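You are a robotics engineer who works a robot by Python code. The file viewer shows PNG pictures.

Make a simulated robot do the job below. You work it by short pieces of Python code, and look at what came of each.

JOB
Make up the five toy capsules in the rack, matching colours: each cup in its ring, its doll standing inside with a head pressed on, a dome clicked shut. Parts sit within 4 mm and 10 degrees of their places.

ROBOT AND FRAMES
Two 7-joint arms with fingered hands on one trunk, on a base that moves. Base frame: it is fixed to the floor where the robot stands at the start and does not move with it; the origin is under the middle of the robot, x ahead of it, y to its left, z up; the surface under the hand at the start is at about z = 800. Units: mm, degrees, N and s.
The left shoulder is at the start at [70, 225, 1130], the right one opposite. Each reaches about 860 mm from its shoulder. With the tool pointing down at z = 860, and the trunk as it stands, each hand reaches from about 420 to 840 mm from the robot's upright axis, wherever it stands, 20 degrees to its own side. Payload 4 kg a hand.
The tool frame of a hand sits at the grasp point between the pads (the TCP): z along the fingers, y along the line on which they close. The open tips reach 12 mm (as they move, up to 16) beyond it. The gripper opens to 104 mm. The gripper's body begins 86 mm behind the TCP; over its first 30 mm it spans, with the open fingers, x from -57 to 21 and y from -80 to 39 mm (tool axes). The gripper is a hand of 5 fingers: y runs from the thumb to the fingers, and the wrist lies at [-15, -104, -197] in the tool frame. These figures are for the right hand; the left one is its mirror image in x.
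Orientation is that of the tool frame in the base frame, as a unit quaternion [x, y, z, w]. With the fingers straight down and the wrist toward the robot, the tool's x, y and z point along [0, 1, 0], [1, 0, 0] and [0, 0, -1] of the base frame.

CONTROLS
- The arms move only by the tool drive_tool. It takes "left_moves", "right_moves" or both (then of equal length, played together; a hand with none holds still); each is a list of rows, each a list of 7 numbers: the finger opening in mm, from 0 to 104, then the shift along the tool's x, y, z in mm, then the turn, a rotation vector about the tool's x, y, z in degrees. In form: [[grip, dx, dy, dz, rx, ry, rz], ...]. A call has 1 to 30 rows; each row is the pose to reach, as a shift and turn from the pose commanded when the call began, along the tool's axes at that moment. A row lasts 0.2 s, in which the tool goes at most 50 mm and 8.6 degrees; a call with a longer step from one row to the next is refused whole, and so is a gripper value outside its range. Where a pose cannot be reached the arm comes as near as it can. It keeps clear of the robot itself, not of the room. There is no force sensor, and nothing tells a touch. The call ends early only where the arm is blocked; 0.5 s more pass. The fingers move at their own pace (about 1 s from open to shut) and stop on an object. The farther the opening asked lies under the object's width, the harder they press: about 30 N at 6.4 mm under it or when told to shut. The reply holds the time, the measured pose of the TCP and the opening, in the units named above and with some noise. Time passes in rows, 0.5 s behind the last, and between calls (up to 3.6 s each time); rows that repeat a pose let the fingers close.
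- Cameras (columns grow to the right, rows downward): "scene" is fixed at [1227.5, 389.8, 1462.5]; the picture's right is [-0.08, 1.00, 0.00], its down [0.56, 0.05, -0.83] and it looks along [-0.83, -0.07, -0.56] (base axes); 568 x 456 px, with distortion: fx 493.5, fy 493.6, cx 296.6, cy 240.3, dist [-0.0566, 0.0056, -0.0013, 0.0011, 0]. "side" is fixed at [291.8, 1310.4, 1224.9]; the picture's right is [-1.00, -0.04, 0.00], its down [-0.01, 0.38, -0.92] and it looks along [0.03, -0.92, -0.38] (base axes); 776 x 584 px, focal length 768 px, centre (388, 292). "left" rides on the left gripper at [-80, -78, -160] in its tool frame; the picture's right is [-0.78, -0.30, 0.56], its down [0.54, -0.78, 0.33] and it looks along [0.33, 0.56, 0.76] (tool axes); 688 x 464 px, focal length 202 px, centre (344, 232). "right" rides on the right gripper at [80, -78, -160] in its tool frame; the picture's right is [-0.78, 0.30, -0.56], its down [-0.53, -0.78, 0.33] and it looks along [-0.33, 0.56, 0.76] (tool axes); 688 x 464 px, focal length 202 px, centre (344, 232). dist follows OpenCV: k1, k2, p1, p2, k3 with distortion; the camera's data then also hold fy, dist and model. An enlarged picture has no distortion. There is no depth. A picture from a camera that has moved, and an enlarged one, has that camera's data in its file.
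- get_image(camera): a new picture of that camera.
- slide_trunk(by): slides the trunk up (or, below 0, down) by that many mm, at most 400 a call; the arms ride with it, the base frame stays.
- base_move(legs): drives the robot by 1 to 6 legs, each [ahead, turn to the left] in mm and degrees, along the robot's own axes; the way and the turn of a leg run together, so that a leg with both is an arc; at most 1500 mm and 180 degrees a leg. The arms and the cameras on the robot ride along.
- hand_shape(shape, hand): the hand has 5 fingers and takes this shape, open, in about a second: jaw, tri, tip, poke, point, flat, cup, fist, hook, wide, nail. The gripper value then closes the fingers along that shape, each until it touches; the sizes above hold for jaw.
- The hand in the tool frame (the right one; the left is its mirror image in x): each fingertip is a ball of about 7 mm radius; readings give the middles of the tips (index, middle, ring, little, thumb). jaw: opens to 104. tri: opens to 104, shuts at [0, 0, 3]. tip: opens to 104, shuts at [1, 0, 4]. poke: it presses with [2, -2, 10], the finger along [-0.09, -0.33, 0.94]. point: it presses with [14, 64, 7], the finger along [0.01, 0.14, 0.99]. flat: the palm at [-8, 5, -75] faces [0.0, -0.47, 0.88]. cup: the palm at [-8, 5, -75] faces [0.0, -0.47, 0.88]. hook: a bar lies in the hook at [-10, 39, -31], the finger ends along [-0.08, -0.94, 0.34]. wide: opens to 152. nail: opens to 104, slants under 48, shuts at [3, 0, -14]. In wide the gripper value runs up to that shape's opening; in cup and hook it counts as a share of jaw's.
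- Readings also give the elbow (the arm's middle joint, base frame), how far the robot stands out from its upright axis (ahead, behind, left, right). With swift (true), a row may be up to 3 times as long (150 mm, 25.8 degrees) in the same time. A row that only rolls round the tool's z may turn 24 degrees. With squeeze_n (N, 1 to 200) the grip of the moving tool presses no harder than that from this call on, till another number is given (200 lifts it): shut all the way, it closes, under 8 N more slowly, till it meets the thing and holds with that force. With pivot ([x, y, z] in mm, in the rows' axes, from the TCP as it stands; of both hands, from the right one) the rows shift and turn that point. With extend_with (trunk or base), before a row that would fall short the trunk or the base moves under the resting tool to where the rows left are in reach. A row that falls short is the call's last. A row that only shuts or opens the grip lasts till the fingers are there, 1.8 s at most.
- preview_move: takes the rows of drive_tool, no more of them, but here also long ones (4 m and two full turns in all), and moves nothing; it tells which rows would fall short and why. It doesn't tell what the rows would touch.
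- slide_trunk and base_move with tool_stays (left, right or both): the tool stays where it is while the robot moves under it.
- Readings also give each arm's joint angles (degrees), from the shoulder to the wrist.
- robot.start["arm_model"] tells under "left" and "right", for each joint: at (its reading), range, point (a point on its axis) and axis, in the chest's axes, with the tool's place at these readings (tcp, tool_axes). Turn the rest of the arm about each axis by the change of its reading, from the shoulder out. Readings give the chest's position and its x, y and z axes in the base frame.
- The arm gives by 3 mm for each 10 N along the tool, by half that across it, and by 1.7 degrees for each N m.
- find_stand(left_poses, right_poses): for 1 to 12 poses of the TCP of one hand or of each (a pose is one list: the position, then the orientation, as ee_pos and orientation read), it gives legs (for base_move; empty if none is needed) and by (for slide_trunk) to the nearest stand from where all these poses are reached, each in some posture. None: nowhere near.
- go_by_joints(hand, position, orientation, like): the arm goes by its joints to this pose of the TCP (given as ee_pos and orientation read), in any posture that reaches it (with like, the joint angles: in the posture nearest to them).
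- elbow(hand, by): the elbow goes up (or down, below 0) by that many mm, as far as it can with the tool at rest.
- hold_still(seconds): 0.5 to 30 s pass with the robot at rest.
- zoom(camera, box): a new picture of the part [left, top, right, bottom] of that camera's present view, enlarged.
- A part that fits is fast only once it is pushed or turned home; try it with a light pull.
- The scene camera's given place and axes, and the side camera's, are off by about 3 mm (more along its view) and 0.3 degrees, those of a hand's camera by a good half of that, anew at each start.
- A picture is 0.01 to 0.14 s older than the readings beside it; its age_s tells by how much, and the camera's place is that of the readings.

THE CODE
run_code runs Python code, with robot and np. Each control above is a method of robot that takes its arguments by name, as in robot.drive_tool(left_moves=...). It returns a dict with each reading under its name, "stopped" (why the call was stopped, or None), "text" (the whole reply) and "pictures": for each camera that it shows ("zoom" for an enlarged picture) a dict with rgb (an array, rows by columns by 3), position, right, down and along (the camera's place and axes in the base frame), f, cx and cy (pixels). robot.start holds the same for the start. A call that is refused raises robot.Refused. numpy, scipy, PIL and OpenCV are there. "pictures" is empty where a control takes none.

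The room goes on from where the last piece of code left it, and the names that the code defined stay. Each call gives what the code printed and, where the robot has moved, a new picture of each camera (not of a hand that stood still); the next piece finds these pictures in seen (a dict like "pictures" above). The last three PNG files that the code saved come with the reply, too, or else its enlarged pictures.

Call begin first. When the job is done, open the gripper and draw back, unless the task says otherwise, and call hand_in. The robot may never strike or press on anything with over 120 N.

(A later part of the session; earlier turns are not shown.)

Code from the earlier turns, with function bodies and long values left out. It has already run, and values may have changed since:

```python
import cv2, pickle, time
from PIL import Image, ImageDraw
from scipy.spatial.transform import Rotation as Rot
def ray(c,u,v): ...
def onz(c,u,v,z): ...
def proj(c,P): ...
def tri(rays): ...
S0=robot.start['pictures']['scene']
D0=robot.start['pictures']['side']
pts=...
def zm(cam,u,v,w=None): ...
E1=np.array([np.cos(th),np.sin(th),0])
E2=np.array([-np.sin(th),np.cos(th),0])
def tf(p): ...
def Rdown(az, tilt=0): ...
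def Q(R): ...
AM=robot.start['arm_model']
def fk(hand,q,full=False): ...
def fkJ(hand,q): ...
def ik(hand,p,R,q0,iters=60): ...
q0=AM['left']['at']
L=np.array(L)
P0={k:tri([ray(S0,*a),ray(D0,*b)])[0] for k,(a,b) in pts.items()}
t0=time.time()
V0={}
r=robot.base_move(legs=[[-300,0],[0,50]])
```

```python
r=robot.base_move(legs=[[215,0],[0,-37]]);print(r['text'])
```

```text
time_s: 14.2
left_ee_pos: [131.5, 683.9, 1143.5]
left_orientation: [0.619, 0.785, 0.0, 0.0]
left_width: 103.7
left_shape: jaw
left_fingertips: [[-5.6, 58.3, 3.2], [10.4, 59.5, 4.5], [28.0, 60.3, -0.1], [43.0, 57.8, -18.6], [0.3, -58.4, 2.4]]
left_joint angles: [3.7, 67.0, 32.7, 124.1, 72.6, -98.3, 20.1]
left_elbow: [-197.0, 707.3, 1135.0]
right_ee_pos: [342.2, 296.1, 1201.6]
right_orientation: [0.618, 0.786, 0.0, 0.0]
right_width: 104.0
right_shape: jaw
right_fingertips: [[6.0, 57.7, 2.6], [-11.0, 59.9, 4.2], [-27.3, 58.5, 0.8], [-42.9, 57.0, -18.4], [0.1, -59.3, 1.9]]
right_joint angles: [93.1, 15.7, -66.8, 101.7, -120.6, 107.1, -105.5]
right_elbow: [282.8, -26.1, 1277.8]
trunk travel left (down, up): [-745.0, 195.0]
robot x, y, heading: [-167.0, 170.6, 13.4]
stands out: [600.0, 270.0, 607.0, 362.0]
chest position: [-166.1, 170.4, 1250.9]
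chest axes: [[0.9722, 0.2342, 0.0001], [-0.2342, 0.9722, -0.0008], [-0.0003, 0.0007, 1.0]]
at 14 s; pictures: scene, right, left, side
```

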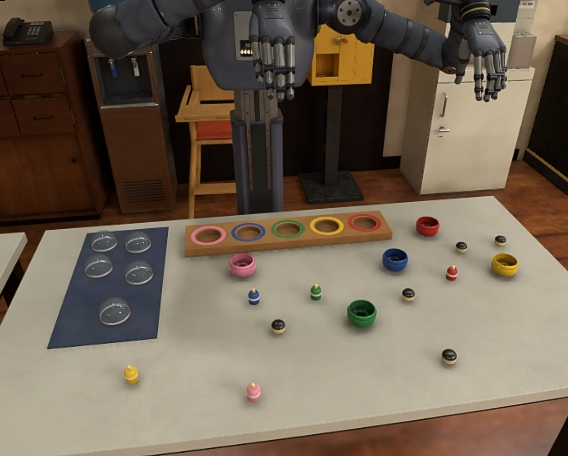

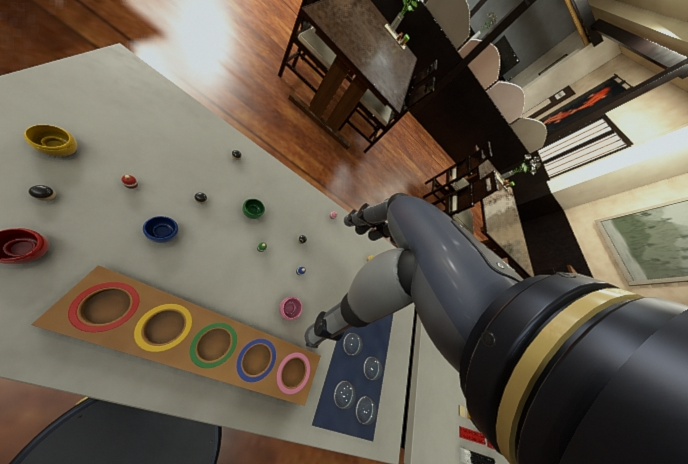

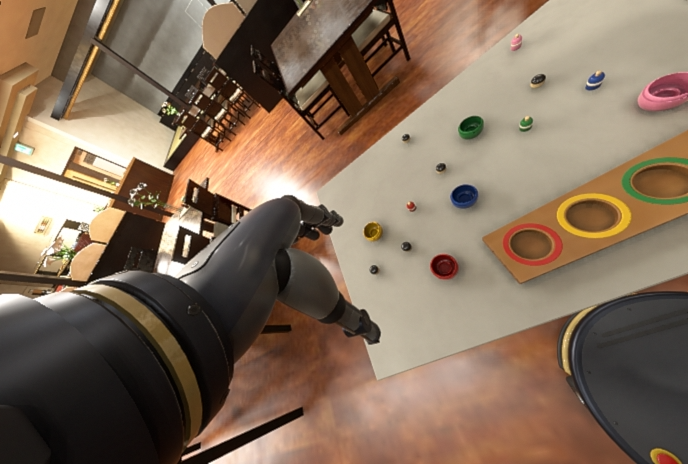

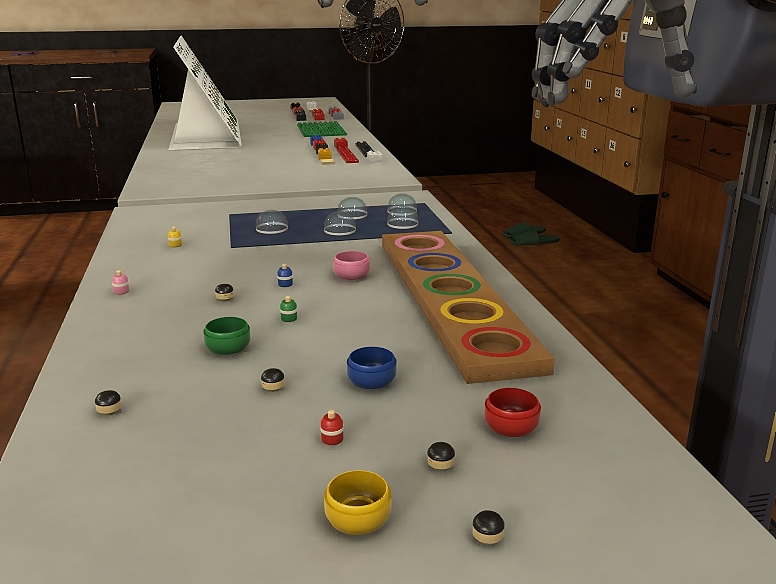

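```python
CMD={};GR={'left':104,'right':104};LAST={}
def rd(r,hand): return np.array(r[hand+'_ee_pos']),Rot.from_quat(r[hand+'_orientation']).as_matrix()
def sync(hand,r=None):
    r=r or robot.hold_still(seconds=0.5); LAST['r']=r; CMD[hand]=rd(r,hand)
def rep(hand,r=None,pr=True):
    r=r or LAST['r']; p,R=rd(r,hand); cp,cR=CMD[hand]
    a=np.degrees(Rot.from_matrix(R@cR.T).as_rotvec())
    q=np.array(r[hand+'_joint angles']);rg=np.array(AM[hand]['range']);m=np.minimum(q-rg[:,0],rg[:,1]-q)
    if pr: print(hand,'pos',p,'err',(p-cp).round(1),a.round(1),'w',r[hand+'_width'],'marg %.0f(j%d)'%(m.min(),m.argmin()+1),'elb',np.round(r[hand+'_elbow']),'stop',r['stopped'])
    return p-cp,a
def path(p0,R0,wps,step,astep):
    out=[]
    for p,R in wps:
        rv=Rot.from_matrix(R0.T@R).as_rotvec()
        n=int(max(1,np.ceil(np.linalg.norm(p-p0)/step-1e-6),np.ceil(np.degrees(np.linalg.norm(rv))/astep-1e-6)))
        for i in range(1,n+1): out.append((p0+(p-p0)*i/n,R0@Rot.from_rotvec(rv*i/n).as_matrix()))
        p0,R0=p,R
    return out
def rows_of(hand,poses,g):
    p0,R0=CMD[hand]
    return [[float(g)]+(R0.T@(p-p0)).tolist()+np.degrees(Rot.from_matrix(R0.T@R).as_rotvec()).tolist() for p,R in poses]
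def mv(hand,p=None,R=None,g=None,step=30,astep=6,via=[],hold=1,pr=True,check=True,**kw):
    p=CMD[hand][0] if p is None else np.array(p,float); R=CMD[hand][1] if R is None else R
    if g is not None: GR[hand]=g
    wps=[(np.array(a,float),b) for a,b in via]+[(p,R)]
    poses=path(*CMD[hand],wps,step,astep)+[(p,R)]*hold
    while poses:
        ch,poses=poses[:30],poses[30:]
        r=robot.drive_tool(**{hand+'_moves':rows_of(hand,ch,GR[hand])},**kw); LAST['r']=r
        CMD[hand]=ch[-1]
        e,a=rep(hand,r,False)
        if r['stopped'] or (check and (np.linalg.norm(e)>8 or np.linalg.norm(a)>4)):
            rep(hand,r); print(r['text'][:600]); sync(hand,r); raise RuntimeError('move fell short')
    rep(hand,r,pr); return r
def prev(hand,p,R,via=[]):
    poses=[(np.array(a,float),b) for a,b in via]+[(np.array(p,float),R)]
    return robot.preview_move(**{hand+'_moves':rows_of(hand,poses,GR[hand])})['text']
def gj(hand,p,R,like=None):
    kw={} if like is None else {'like':list(map(float,like))}
    r=robot.go_by_joints(hand=hand,position=list(map(float,p)),orientation=Q(R),**kw);LAST['r']=r
    CMD[hand]=(np.array(p,float),R);rep(hand,r);return r
def W(e1,e2,z): return e1*E1+e2*E2+np.array([0,0,z])
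sync('left');sync('right')
print(prev('right',W(380,-200,1080),Rdown(13.9+30)))
print(prev('left',W(420,400,1000),Rdown(13.9-45)))
```

```text
right hand would fall short: row 1 (row 1: joint 7 at its end (1 is at the shoulder); short by 65.0 mm and 4.0 degrees; another posture of the arm reaches the last pose; with extend_with the robot looks for a place from which the rows are in reach)
right fingertips at the last pose, as now bent (base frame): [[454.0, -59.0, 1076.0], [466.0, -71.0, 1075.0], [478.0, -83.0, 1079.0], [487.0, -95.0, 1098.0], [374.0, -145.0, 1078.0]]
every row is in reach
left fingertips at the last pose, as now bent (base frame): [[359.0, 454.0, 997.0], [369.0, 468.0, 996.0], [378.0, 482.0, 1000.0], [383.0, 496.0, 1019.0], [262.0, 520.0, 998.0]]
at 15 s; pictures: scene, side
```

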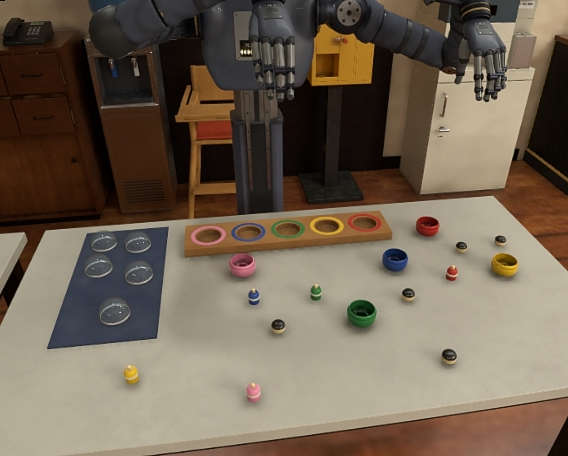

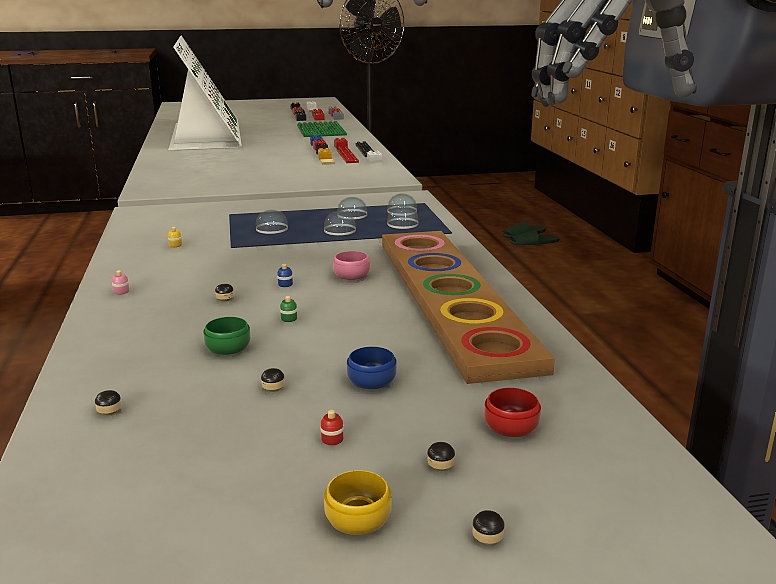

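```python
def chest(r=None):
    r=r or LAST['r']; x,y,h=r['robot x, y, heading']
    return np.array([x,y,r['chest position'][2]]),Rot.from_euler('z',h,degrees=True).as_matrix()
def ikw(hand,p,R,q0=None):
    c,Rc=chest(); q0=LAST['r'][hand+'_joint angles'] if q0 is None else q0
    return ik(hand,Rc.T@(np.array(p)-c),Rc.T@R,q0)
ql=np.array(AM['left']['at']);Tl,Rl,Pl=fk('left',ql,True)
import itertools
for s in itertools.product([1,-1],repeat=4):
    q=ql*np.array([1,1,s[0],1,s[1],s[2],s[3]]);T,R=fk('right',q)
    if np.linalg.norm(T-Tl*[1,-1,1])<20: print(s,T,R)
print(ikw('left',W(400,600,1100),Rdown(13.9-30)))
for q0 in [[3,67,-33,124,-72,-98,-20],[3,67,33,124,72,-98,20],[3,67,-33,124,-72,98,-20]]:
    print(ikw('right',W(400,-190,1100),Rdown(13.9+30),q0))
```

```text
(1, 1, 1, 1) [ 410.513 -429.484 -106.341] [[-0.001  1.     0.   ]
 [ 1.     0.001  0.001]
 [ 0.001  0.    -1.   ]]
(array([ 42.12 ,  72.103, -22.592, 100.994,  86.863, -76.23 , -10.256]), np.float64(3.050948246040806e-13), np.float64(38.76953403947303), array([156.42 , 536.503, -68.101]))
(array([ 38.071,  62.921, -11.298, 100.319,  79.704, -85.425, -11.533]), np.float64(2.8192889354081894e-13), np.float64(29.574771329545626), array([ 180.089, -517.215, -109.016]))
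(array([ 44.48 ,  70.732, -24.563, 100.32 ,  86.306, -76.798, -10.463]), np.float64(1.240349716594888e-13), np.float64(38.201805036072415), array([ 164.623, -533.968,  -70.647]))
(array([  52.759,   74.368,  -36.306,   99.97 ,  -90.127,   72.246, -172.   ]), np.float64(65.20962568309201), np.float64(0.0), array([ 159.454, -539.81 ,  -47.977]))
at 15 s; pictures: none, as the robot has not moved
```

```python
r=gj('right',W(400,-190,1130),Rdown(13.9+30),like=[44,70,-24,100,86,-77,-10]);print(r['right_joint angles'])
r=gj('left',W(420,450,1050),Rdown(13.9-40),like=[44,60,-24,100,86,-77,-10]);print(r['left_joint angles'],r['chest position'])
```

```text
right pos [ 434.4  -87.8 1130.4] err [0.5 0.5 0.4] [0.3 0.  0.2] w 104.0 marg 33(j6) elb [ 130. -305. 1182.] stop None
[48.9, 69.2, -23.4, 99.4, 86.5, -82.2, -9.6]
left pos [ 300.5  537.6 1049.7] err [ 0.9 -0.1 -0.3] [-0.   0.3 -0. ] w 103.7 marg 37(j4) elb [ -55.  694. 1128.] stop None
[48.0, 54.2, -34.5, 107.3, 73.2, -77.2, -1.7] [-166.8, 170.0, 1248.7]
at 23 s; pictures: scene, right, left, side
```

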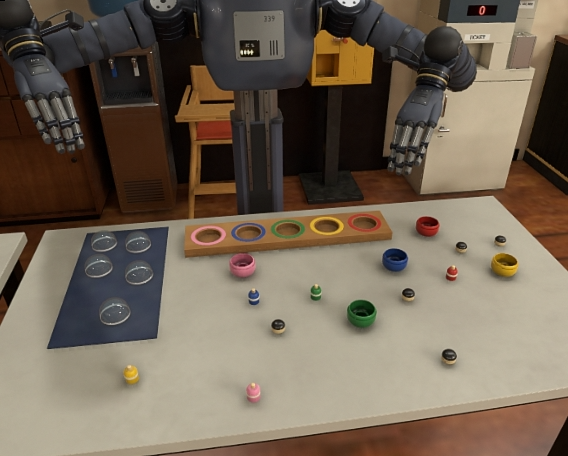

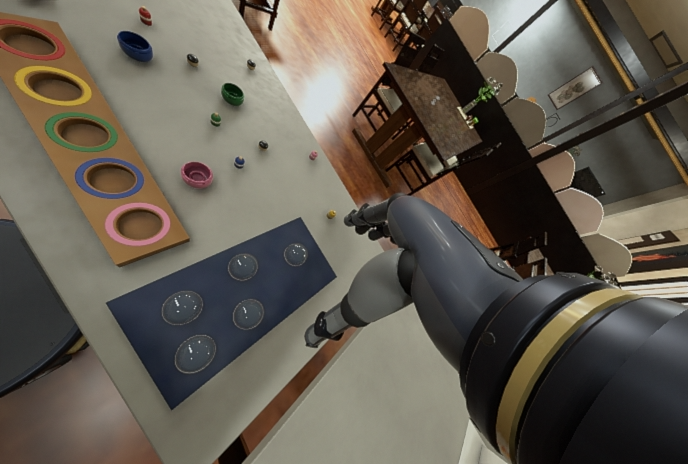

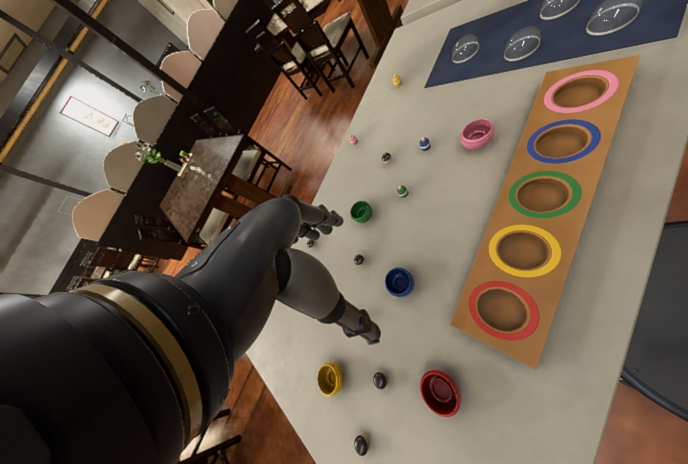

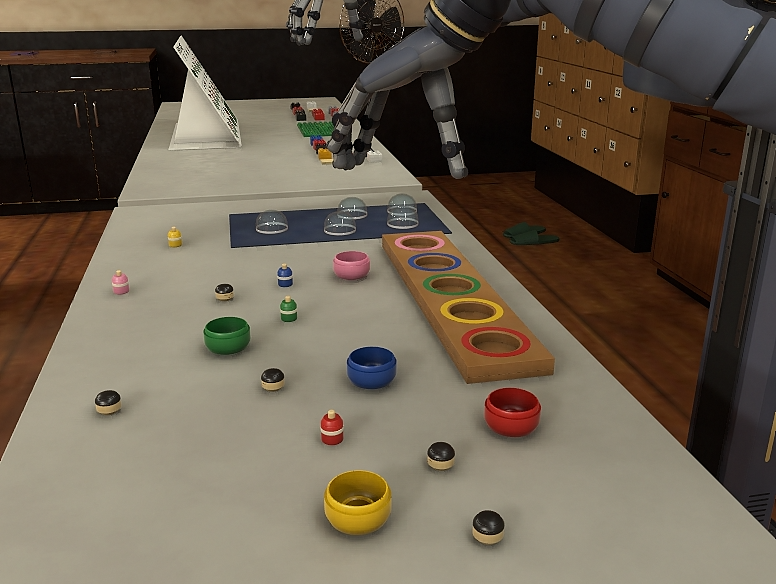

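```python
mv('left',[330,620,980],Rdown(0))
def mont(ims,fn,cols=3,w=500,labels=None):
    ims=[Image.fromarray(i) if isinstance(i,np.ndarray) else i for i in ims]
    h=max(int(i.size[1]*w/i.size[0]) for i in ims); rows=(len(ims)+cols-1)//cols
    M=Image.new('RGB',(w*min(cols,len(ims)),h*rows))
    for k,i in enumerate(ims):
        j=i.resize((w,int(i.size[1]*w/i.size[0])),Image.LANCZOS)
        if labels: ImageDraw.Draw(j).text((4,4),str(labels[k]),fill=(255,255,0))
        M.paste(j,((k%cols)*w,(k//cols)*h))
    M.save(fn)
A=[];B=[];C=[];lab=[]
for sh in ['tri','tip','nail']:
    r=robot.hand_shape(shape=sh,hand='left');print(sh,r['left_fingertips'],r['left_width'])
    for g in [57,22,7]:
        r=mv('left',g=g,hold=0,pr=False);print(sh,g,r['left_width'],r['left_fingertips'])
        c=np.array(r['left_ee_pos'])+[0,0,30]
        A.append(zm('side',*proj(D0,c)[0],200)['rgb']);B.append(zm('scene',*proj(S0,c)[0],100)['rgb']);C.append(zm('left',340,265,200)['rgb']);lab.append(f'{sh} {g}')
    mv('left',g=104,hold=0,pr=False)
mont(A,'a.png',labels=lab);mont(B,'b.png',labels=lab);mont(C,'c.png',labels=lab)
```

```text
left pos [330.3 620.  979.9] err [ 0.3  0.  -0.1] [-0.1  0.1  0. ] w 103.7 marg 45(j4) elb [ -72.  692. 1109.] stop None
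tri [[-7.9, 57.6, 3.3], [8.8, 59.0, 3.4], [25.1, -7.2, -52.0], [36.9, -8.7, -57.5], [0.3, -58.4, 2.4]] 101.8
tri 57 55.0 [[-9.3, 35.6, 4.4], [7.9, 35.1, 3.5], [25.2, -7.0, -54.9], [36.9, -8.4, -60.5], [-0.3, -35.4, 2.8]]
tri 22 20.0 [[-7.7, 14.1, 3.5], [9.3, 13.5, 3.2], [24.8, -6.5, -56.5], [36.1, -8.2, -63.5], [-0.5, -12.6, 0.9]]
tri 7 7.0 [[-8.6, 7.3, 3.0], [8.5, 6.6, 1.7], [25.0, -7.3, -58.0], [35.8, -8.4, -63.5], [-0.8, -3.3, 0.0]]
tip [[0.2, 57.5, 2.1], [9.0, -3.3, -45.3], [24.3, -6.9, -55.4], [37.0, -7.9, -61.5], [-0.3, -59.9, 0.5]] 90.6
tip 57 54.1 [[-0.9, 34.6, 3.7], [9.4, -3.8, -47.0], [24.3, -6.9, -55.4], [36.3, -7.4, -62.2], [0.4, -36.2, 3.2]]
tip 22 19.9 [[0.0, 17.0, 4.4], [7.8, -3.8, -46.9], [24.3, -6.9, -55.4], [36.1, -8.4, -61.2], [0.0, -19.3, 3.2]]
tip 7 7.4 [[-3.4, 5.2, 1.7], [8.2, -4.4, -49.5], [25.6, -6.6, -57.8], [36.3, -7.8, -64.1], [0.0, -5.9, 1.9]]
nail [[-0.4, 58.1, 1.8], [7.8, -4.3, -47.5], [25.2, -7.3, -56.1], [37.4, -8.1, -62.6], [0.0, -59.2, 1.6]] 98.5
nail 57 58.0 [[-0.6, 24.7, -6.7], [8.8, -4.5, -49.5], [24.4, -6.8, -57.6], [36.2, -8.3, -63.5], [0.7, -26.7, -6.6]]
nail 22 21.2 [[-1.6, 17.5, -13.7], [9.2, -3.9, -47.3], [25.0, -6.0, -54.5], [35.6, -7.9, -61.7], [-2.0, -18.8, -14.9]]
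nail 7 6.5 [[-4.2, 6.5, -14.6], [8.3, -4.0, -49.3], [25.2, -7.8, -57.5], [36.5, -7.4, -62.6], [-2.9, -10.7, -16.8]]
at 51 s; pictures: scene, left, side, a.png, b.png, c.png
```

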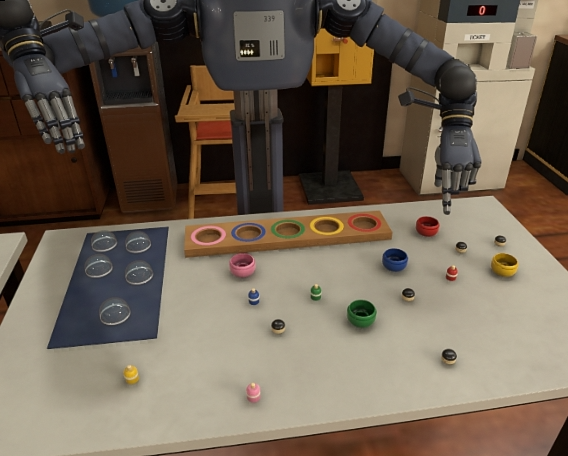

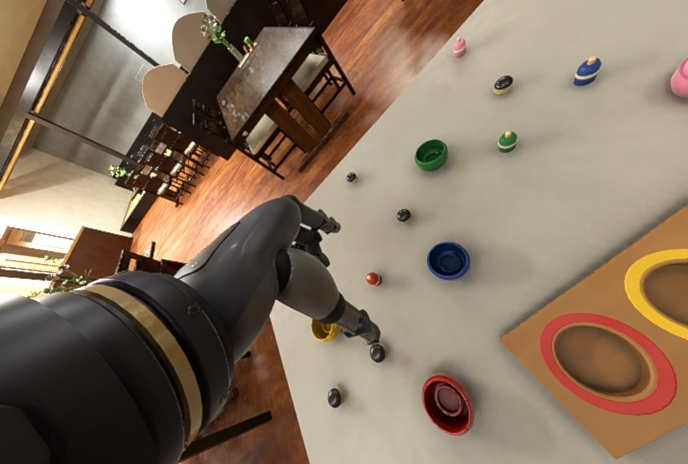

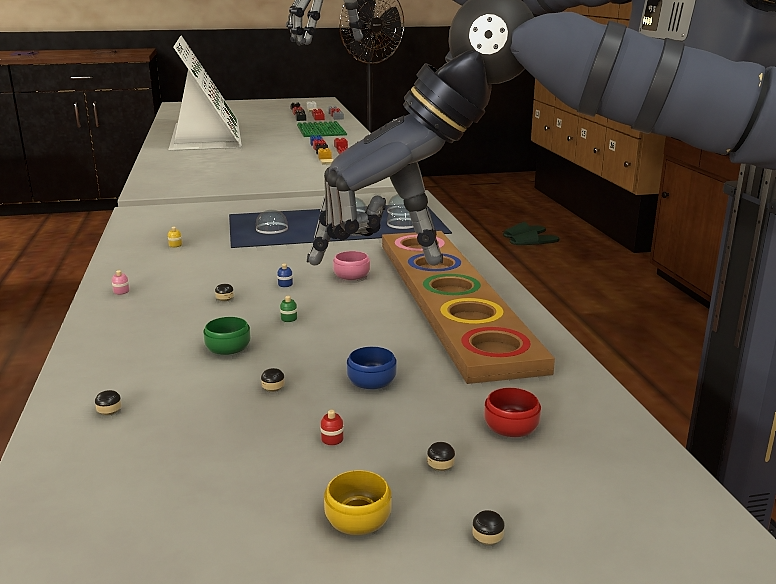

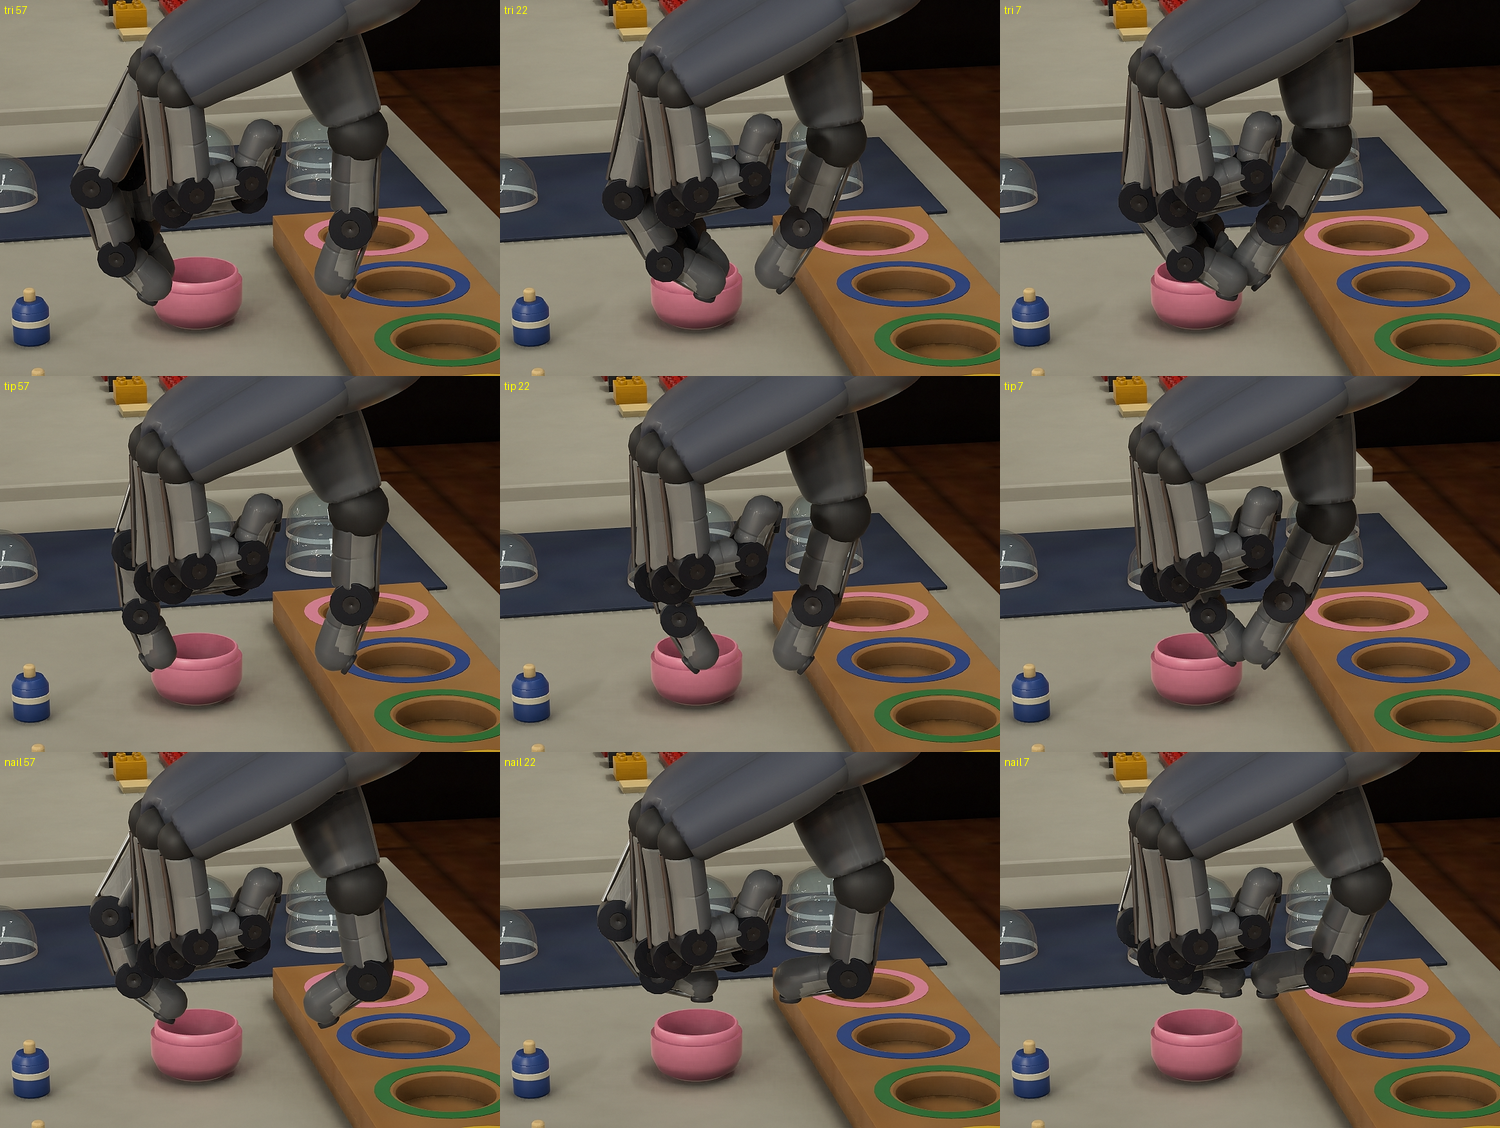

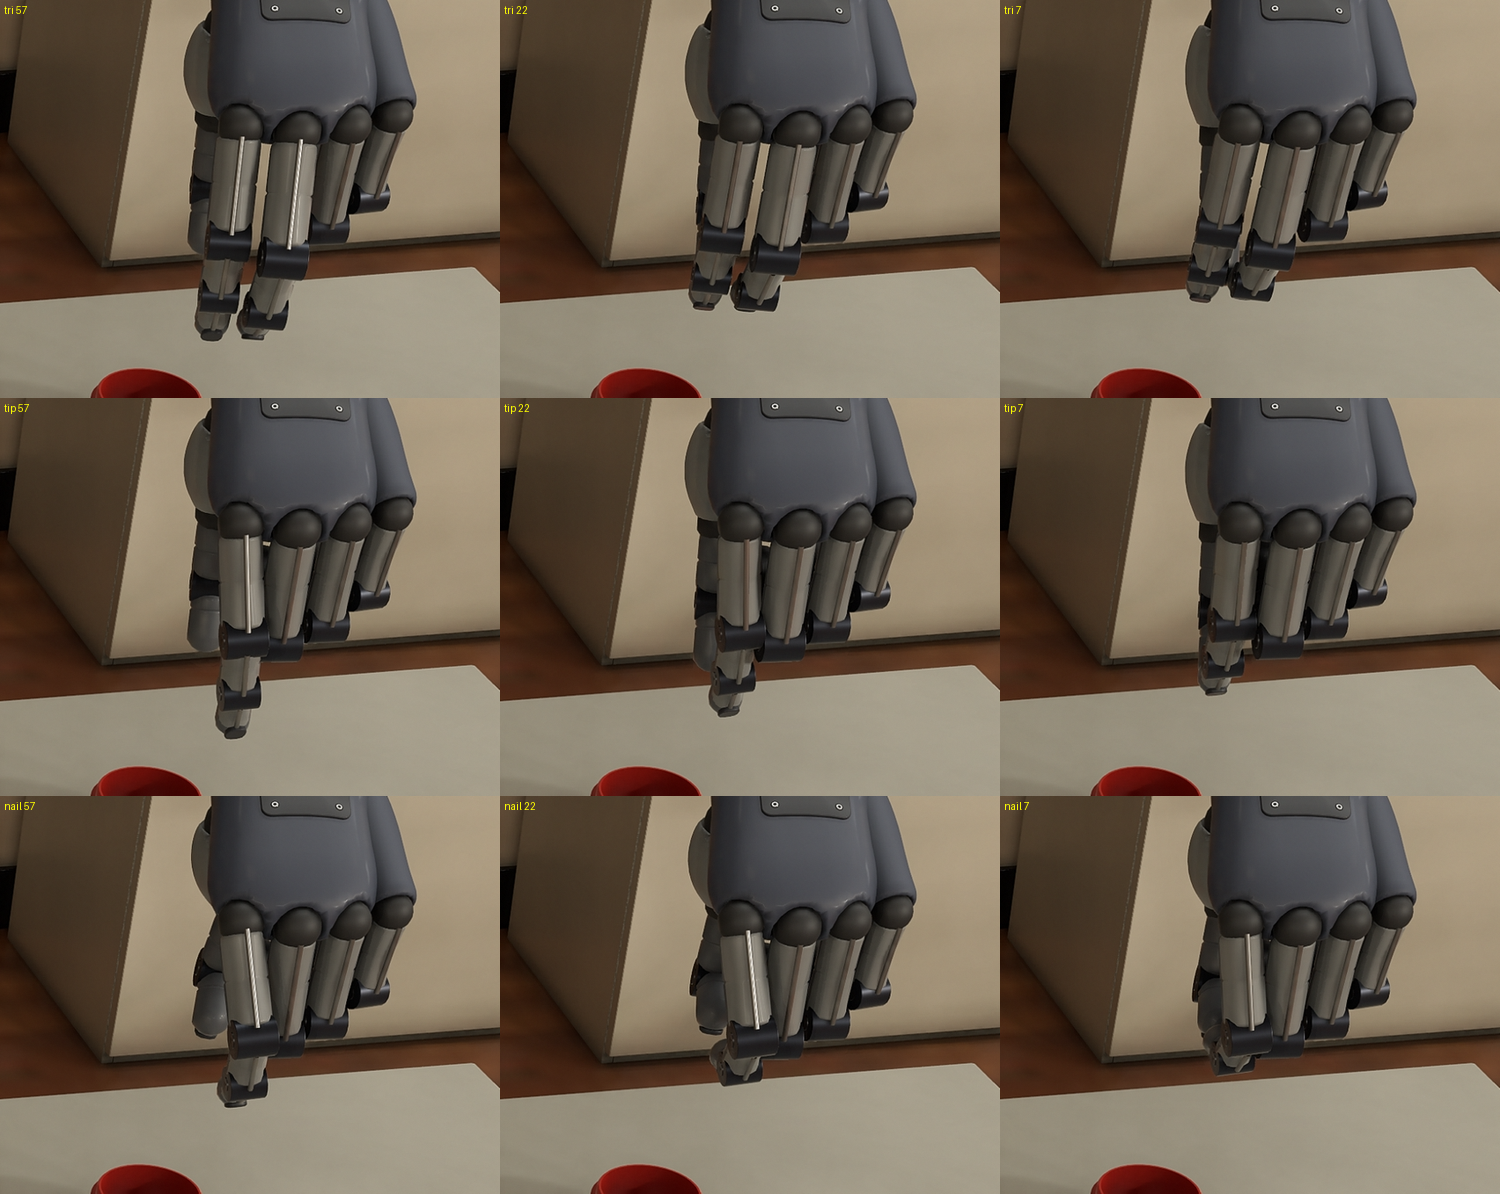

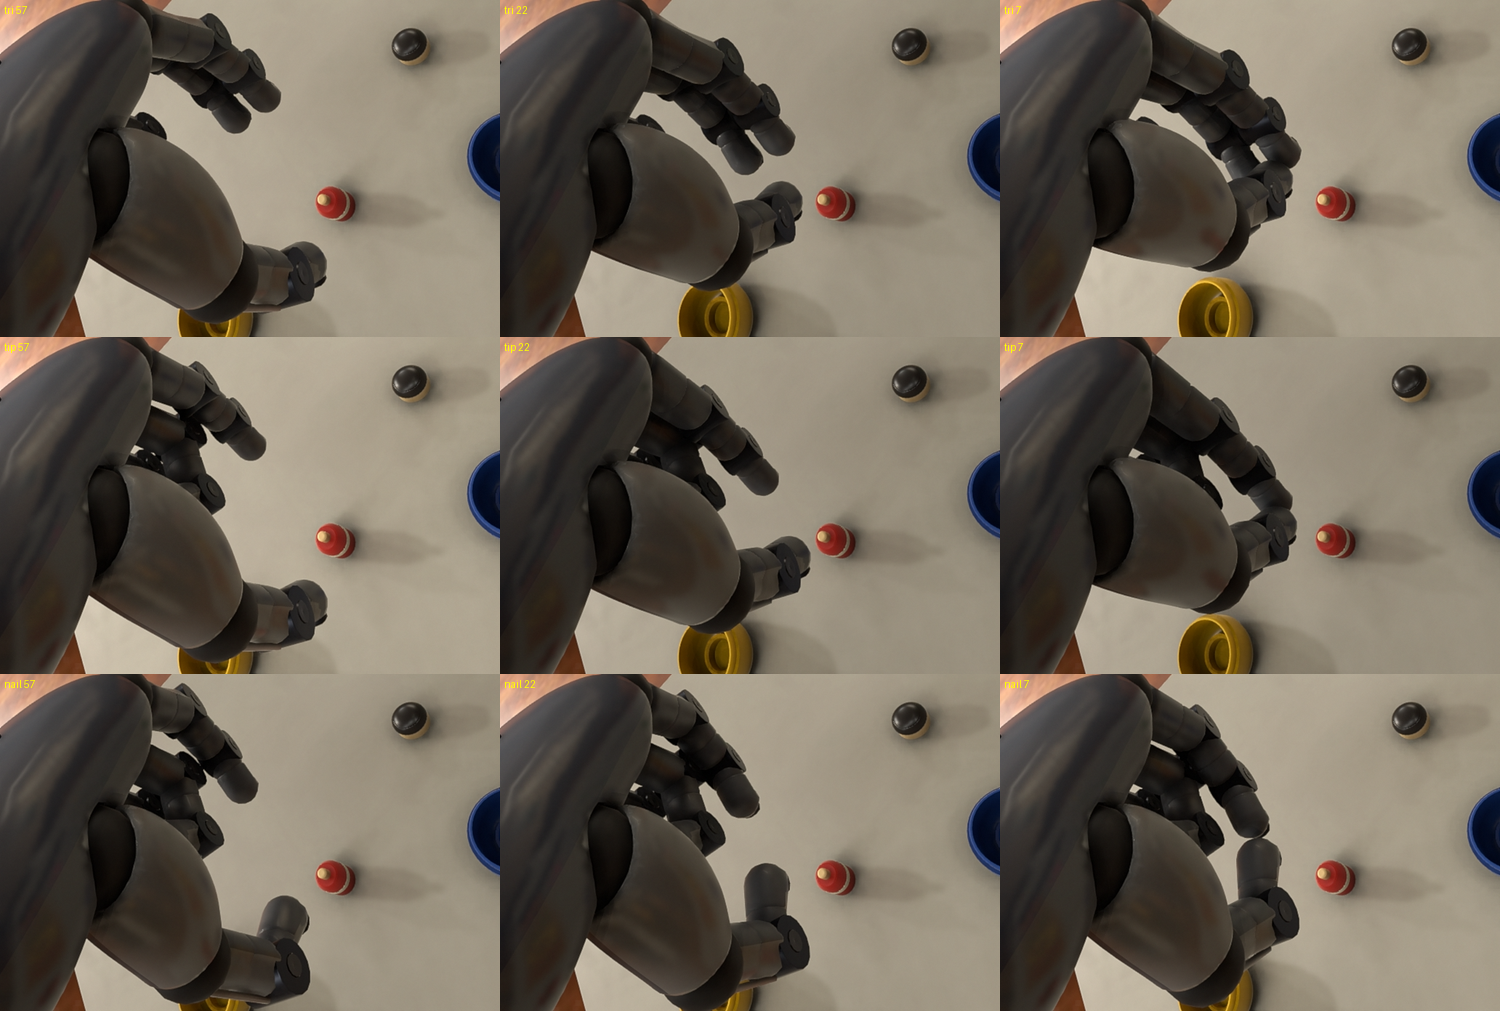

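```python
robot.hand_shape(shape='tip',hand='left');robot.hand_shape(shape='tip',hand='right')
HP=np.array([(0,280),(130,260),(230,210),(290,185),(355,205),(350,250),(392,320),(388,352),(330,348),(270,330),(205,464),(0,464)],np.float32)
def center(k):
    p=P0[k].copy(); p[2]={'c':812,'h':808,'r':819}.get(k[0],812 if k.startswith('doll') else 803); return p
RAD={'cup':36,'dol':22,'rin':44}
def visible(c,hand,k):
    P=center(k); d=(P-c['position'])@c['along']
    if d<60: return False
    u,v=proj(c,P)[0]; dist=np.linalg.norm(P-c['position']); rr=RAD.get(k[:3],18 if k[0]=='h' else 36)*c['f']/d*dist/d
    if not(rr<u<688-rr and rr<v<464-rr): return False
    uu=u if hand=='left' else 688-u
    return cv2.pointPolygonTest(HP,(float(uu),float(v)),True)<-rr
def zobj(cam,c,P,rad):
    d=(P-c['position'])@c['along'];dist=np.linalg.norm(P-c['position']);u,v=proj(c,P)[0]
    W_,H_=(776,584) if cam=='side' else (568,456) if cam=='scene' else (688,464)
    rr=rad*c['f']/d*dist/d
    return zm(cam,u,v,max(W_/6,2.5*rr*W_/H_))
OBS=[];GRP=[]
def collect(hand,nmax=9):
    c=robot.get_image(camera=hand)['pictures'][hand]
    ks=[k for k in P0 if visible(c,hand,k)]
    ks=sorted(ks,key=lambda k:np.linalg.norm(center(k)-c['position']))[:nmax]
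    GRP.append(dict(hand=hand,cmd=CMD[hand],r={a:b for a,b in LAST['r'].items() if a!='pictures'},c={a:b for a,b in c.items() if a!='rgb'}))
    for k in ks: OBS.append(dict(cam=hand,g=len(GRP)-1,k=k,pic=zobj(hand,c,center(k),RAD.get(k[:3],18 if k[0]=='h' else 36))))
    print(ks)
def Rt(az,tx=0,ty=0): return Rdown(az)@Rot.from_rotvec(np.radians([tx,ty,0])).as_matrix()
for p,R in [([330,660,940],Rt(0)),([330,600,930],Rt(-60)),([450,560,930],Rt(-20)),([450,430,930],Rt(-70)),([330,400,930],Rt(-30))]:
    mv('left',p,R);collect('left')
```

```text
left pos [328.5 659.7 941.2] err [-1.5 -0.3  1.2] [0. 0. 0.] w 100.1 marg 53(j4) elb [ -82.  696. 1104.] stop None
['cup_r', 'cup_b', 'doll_r', 'h3', 'h1', 'cup_g', 'doll_g', 'h4', 'h5']
left pos [330.1 600.7 929.9] err [ 0.1  0.7 -0.1] [-0.2 -0.3  0.1] w 100.1 marg 35(j6) elb [ -16.  670. 1099.] stop None
['cup_r', 'h2', 'ring_r', 'cup_b', 'ring_y', 'ring_g', 'doll_g', 'ring_b', 'cup_p']
left pos [450.8 560.3 929.8] err [ 0.8  0.3 -0.2] [-0.2  0.1  0.2] w 100.1 marg 53(j6) elb [  48.  617. 1098.] stop None
['cup_b', 'h3', 'doll_r', 'cup_g', 'doll_g', 'doll_b', 'h5', 'doll_p']
left pos [451.  431.1 929.1] err [ 1.   1.1 -0.9] [ 0.  -0.1 -0.2] w 100.1 marg 36(j6) elb [ 119.  545. 1117.] stop None
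['cup_b', 'h3', 'doll_g', 'ring_g', 'doll_b', 'cup_p', 'ring_b', 'h4', 'ring_p']
left pos [331.2 400.2 928.9] err [ 1.2  0.2 -1.1] [ 0.  -0.3  0. ] w 100.1 marg 39(j4) elb [ -10.  625. 1053.] stop None
['ring_y', 'ring_g', 'ring_b', 'cup_p', 'ring_p', 'doll_b', 'doll_r', 'h5', 'd4']
at 63 s; pictures: scene, left, side, 188_zoom.png, 189_zoom.png, 190_zoom.png
```

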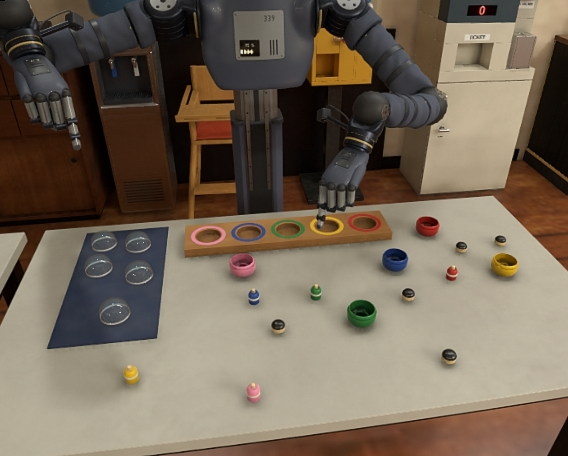

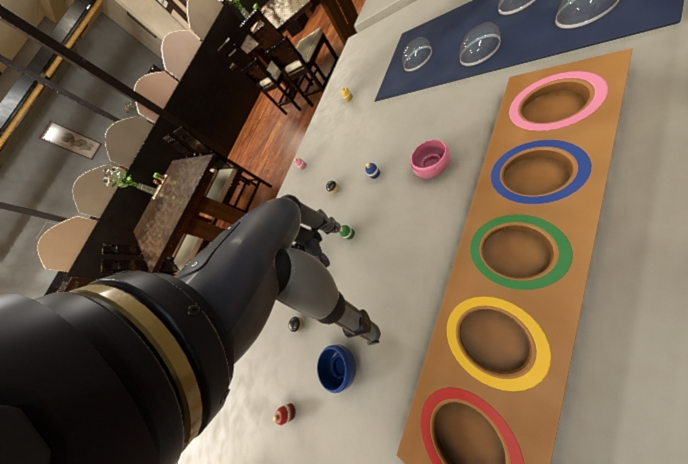

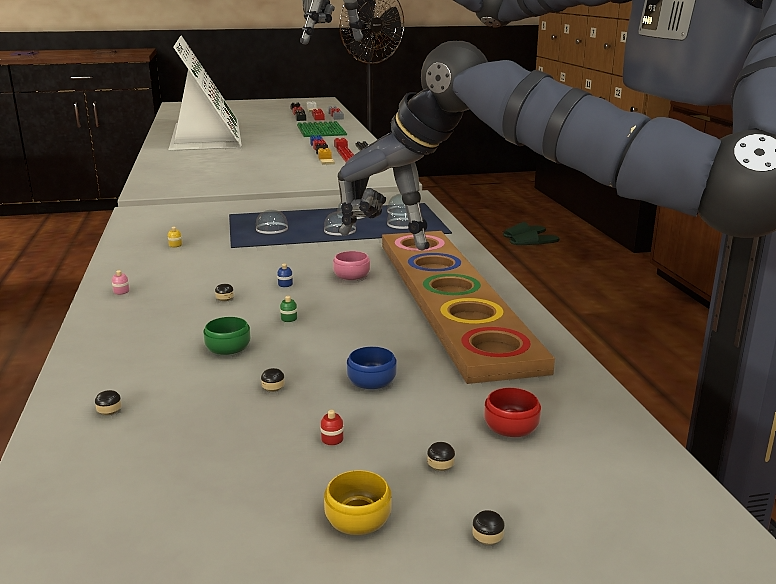

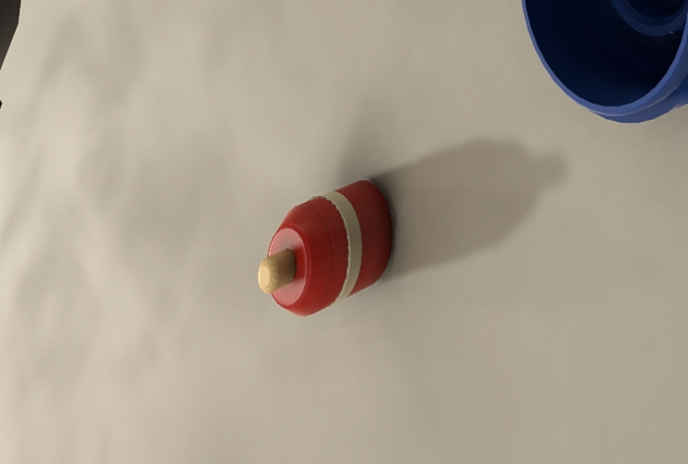

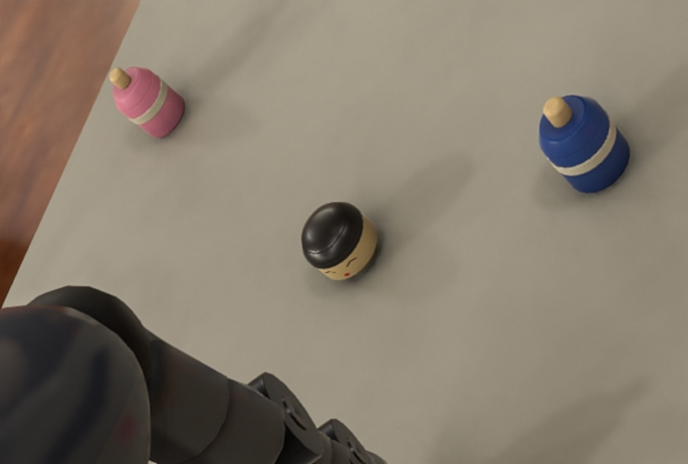

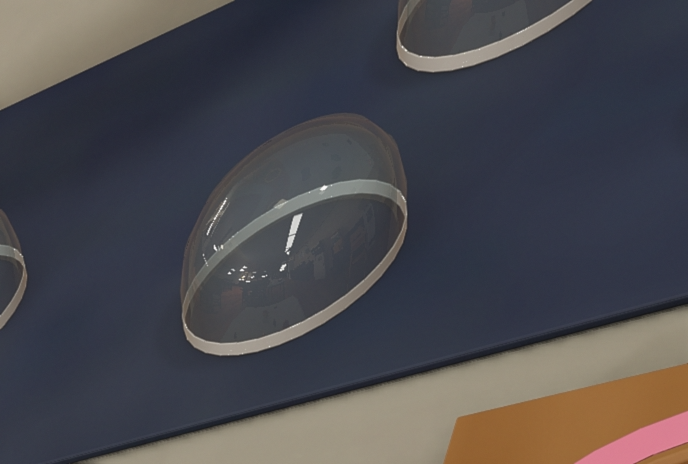

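```python
for p,R in [([330,300,930],Rt(-60)),([450,330,930],Rt(-30)),([400,450,940],Rt(-30,25,0)),([330,480,940],Rt(-50,0,-25)),([330,560,950],Rt(-30,-15,20)),([300,680,930],Rt(30,0,0)),([300,760,930],Rt(-20,0,0))]:
    mv('left',p,R);collect('left',8)
mv('left',[250,760,1000],Rt(-10))
for p,R in [([450,-90,950],Rt(45)),([400,-80,930],Rt(0)),([520,0,930],Rt(60)),([400,100,930],Rt(70)),([480,180,930],Rt(30)),([380,250,930],Rt(60)),([450,150,940],Rt(40,25,0)),([400,100,940],Rt(60,0,25)),([420,20,950],Rt(40,-15,-20))]:
    mv('right',p,R);collect('right',8)
mv('right',[450,-150,1030],Rt(40))
pickle.dump((OBS,GRP),open('obs.pkl','wb'))
```

```text
left pos [329.9 302.3 929.2] err [-0.1  2.3 -0.8] [-0.2 -0.2  0. ] w 100.1 marg 44(j6) elb [  47.  580. 1053.] stop None
['ring_g', 'ring_y', 'ring_b', 'ring_p', 'cup_g', 'd4', 'd2', 'd5']
left pos [449.4 331.4 928.7] err [-0.6  1.4 -1.3] [ 0.   0.  -0.1] w 100.1 marg 38(j2) elb [  96.  535. 1073.] stop None
['cup_p', 'doll_b', 'h3', 'd4', 'd5', 'doll_y']
left pos [401.3 450.7 938.8] err [ 1.3  0.7 -1.2] [-0.1 -0.1 -0. ] w 100.1 marg 27(j6) elb [ 108.  564. 1118.] stop None
['doll_g', 'ring_y', 'ring_g', 'cup_p', 'ring_r', 'doll_b', 'ring_b', 'h5']
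left pos [330.1 479.6 939. ] err [ 0.1 -0.4 -1. ] [ 0.1 -0.3  0.1] w 100.1 marg 27(j6) elb [  27.  620. 1069.] stop None
['ring_r', 'doll_r', 'ring_y', 'ring_g', 'ring_b', 'cup_p', 'doll_b', 'ring_p']
left pos [330.1 561.9 948.9] err [ 0.1  1.9 -1.1] [-0.3  0.1 -0.1] w 100.1 marg 35(j4) elb [-124.  672. 1060.] stop None
['cup_b', 'h3', 'doll_g', 'cup_g', 'doll_b', 'h5', 'doll_p', 'doll_y']
left pos [298.8 681.4 930.5] err [-1.2  1.4  0.5] [-0.1 -0.2 -0.2] w 100.1 marg 36(j6) elb [ -97.  648. 1032.] stop None
['cup_b', 'cup_r', 'doll_r', 'h3', 'cup_g', 'h4']
left pos [299.5 760.1 929.3] err [-0.5  0.1 -0.7] [ 0.1 -0.1  0.2] w 100.1 marg 42(j6) elb [ -71.  682. 1083.] stop None
['h2', 'cup_r', 'h1', 'doll_r', 'cup_b', 'h3', 'cup_g', 'h4']
left pos [ 250.1  759.7 1000. ] err [ 0.1 -0.3  0. ] [ 0.1 -0.1  0. ] w 100.1 marg 40(j6) elb [-135.  699. 1106.] stop None
right pos [451.1 -90.2 952.9] err [ 1.1 -0.2  2.9] [0.2 0.4 0.1] w 104.1 marg 50(j4) elb [ 103. -299. 1132.] stop None
['d2', 'd1', 'd3', 'd4', 'ring_p', 'cup_p', 'doll_b', 'h5']
right pos [400.3 -79.6 930.3] err [0.3 0.4 0.3] [ 0.2 -0.3 -0.3] w 104.1 marg 27(j4) elb [  72. -313. 1122.] stop None
['d2', 'd4', 'd5', 'doll_b', 'doll_y']
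right pos [519.2   1.8 929.1] err [-0.8  1.8 -0.9] [ 0.2  0.2 -0. ] w 104.1 marg 47(j6) elb [ 191. -203. 1098.] stop None
['d4', 'cup_p', 'doll_b', 'h5', 'doll_g', 'doll_p', 'cup_g', 'h3']
right pos [399.  100.2 931.3] err [-1.   0.2  1.3] [-0.1 -0.1  0.1] w 104.1 marg 44(j4) elb [ 162. -216. 1077.] stop None
['ring_p', 'ring_b', 'cup_p', 'ring_g', 'd5', 'ring_y', 'doll_g', 'cup_g']
right pos [478.1 180.5 929.9] err [-1.9  0.5 -0.1] [ 0.2 -0.1 -0.1] w 104.1 marg 43(j6) elb [ 206. -118. 1054.] stop None
['cup_p', 'doll_b', 'doll_g', 'h5', 'cup_g', 'd5', 'doll_p', 'h3']
right pos [379.3 248.8 930.3] err [-0.7 -1.2  0.3] [-0.2 -0.3 -0. ] w 104.1 marg 44(j6) elb [ 202. -113. 1045.] stop None
['ring_b', 'ring_g', 'ring_y', 'ring_r', 'cup_b', 'cup_g', 'h3', 'doll_r']
right pos [451.1 150.4 940.5] err [1.1 0.4 0.5] [0.1 0.2 0. ] w 104.1 marg 23(j6) elb [ 240.  -90. 1098.] stop None
['cup_p', 'doll_b', 'ring_b', 'ring_p', 'ring_g', 'doll_g', 'h5', 'cup_g']
right pos [399.3 100.2 941.6] err [-0.7  0.2  1.6] [ 0.3 -0.2 -0. ] w 104.1 marg 37(j6) elb [ 167. -194. 1055.] stop None
['ring_p', 'd4', 'cup_p', 'ring_b', 'ring_g', 'doll_g', 'ring_y', 'cup_g']
right pos [418.8  20.8 950.7] err [-1.2  0.8  0.7] [-0.  -0.4  0. ] w 104.1 marg 22(j4) elb [  72. -270. 1053.] stop None
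['d4', 'cup_p', 'd3', 'doll_b', 'doll_g', 'h5', 'cup_g', 'doll_p']
right pos [ 449.8 -147.4 1030.5] err [-0.2  2.6  0.5] [-0.1  0.   0.1] w 104.1 marg 47(j6) elb [  89. -320. 1163.] stop None
at 98 s; pictures: scene, right, left, side, 343_zoom.png, 344_zoom.png, 345_zoom.png
```

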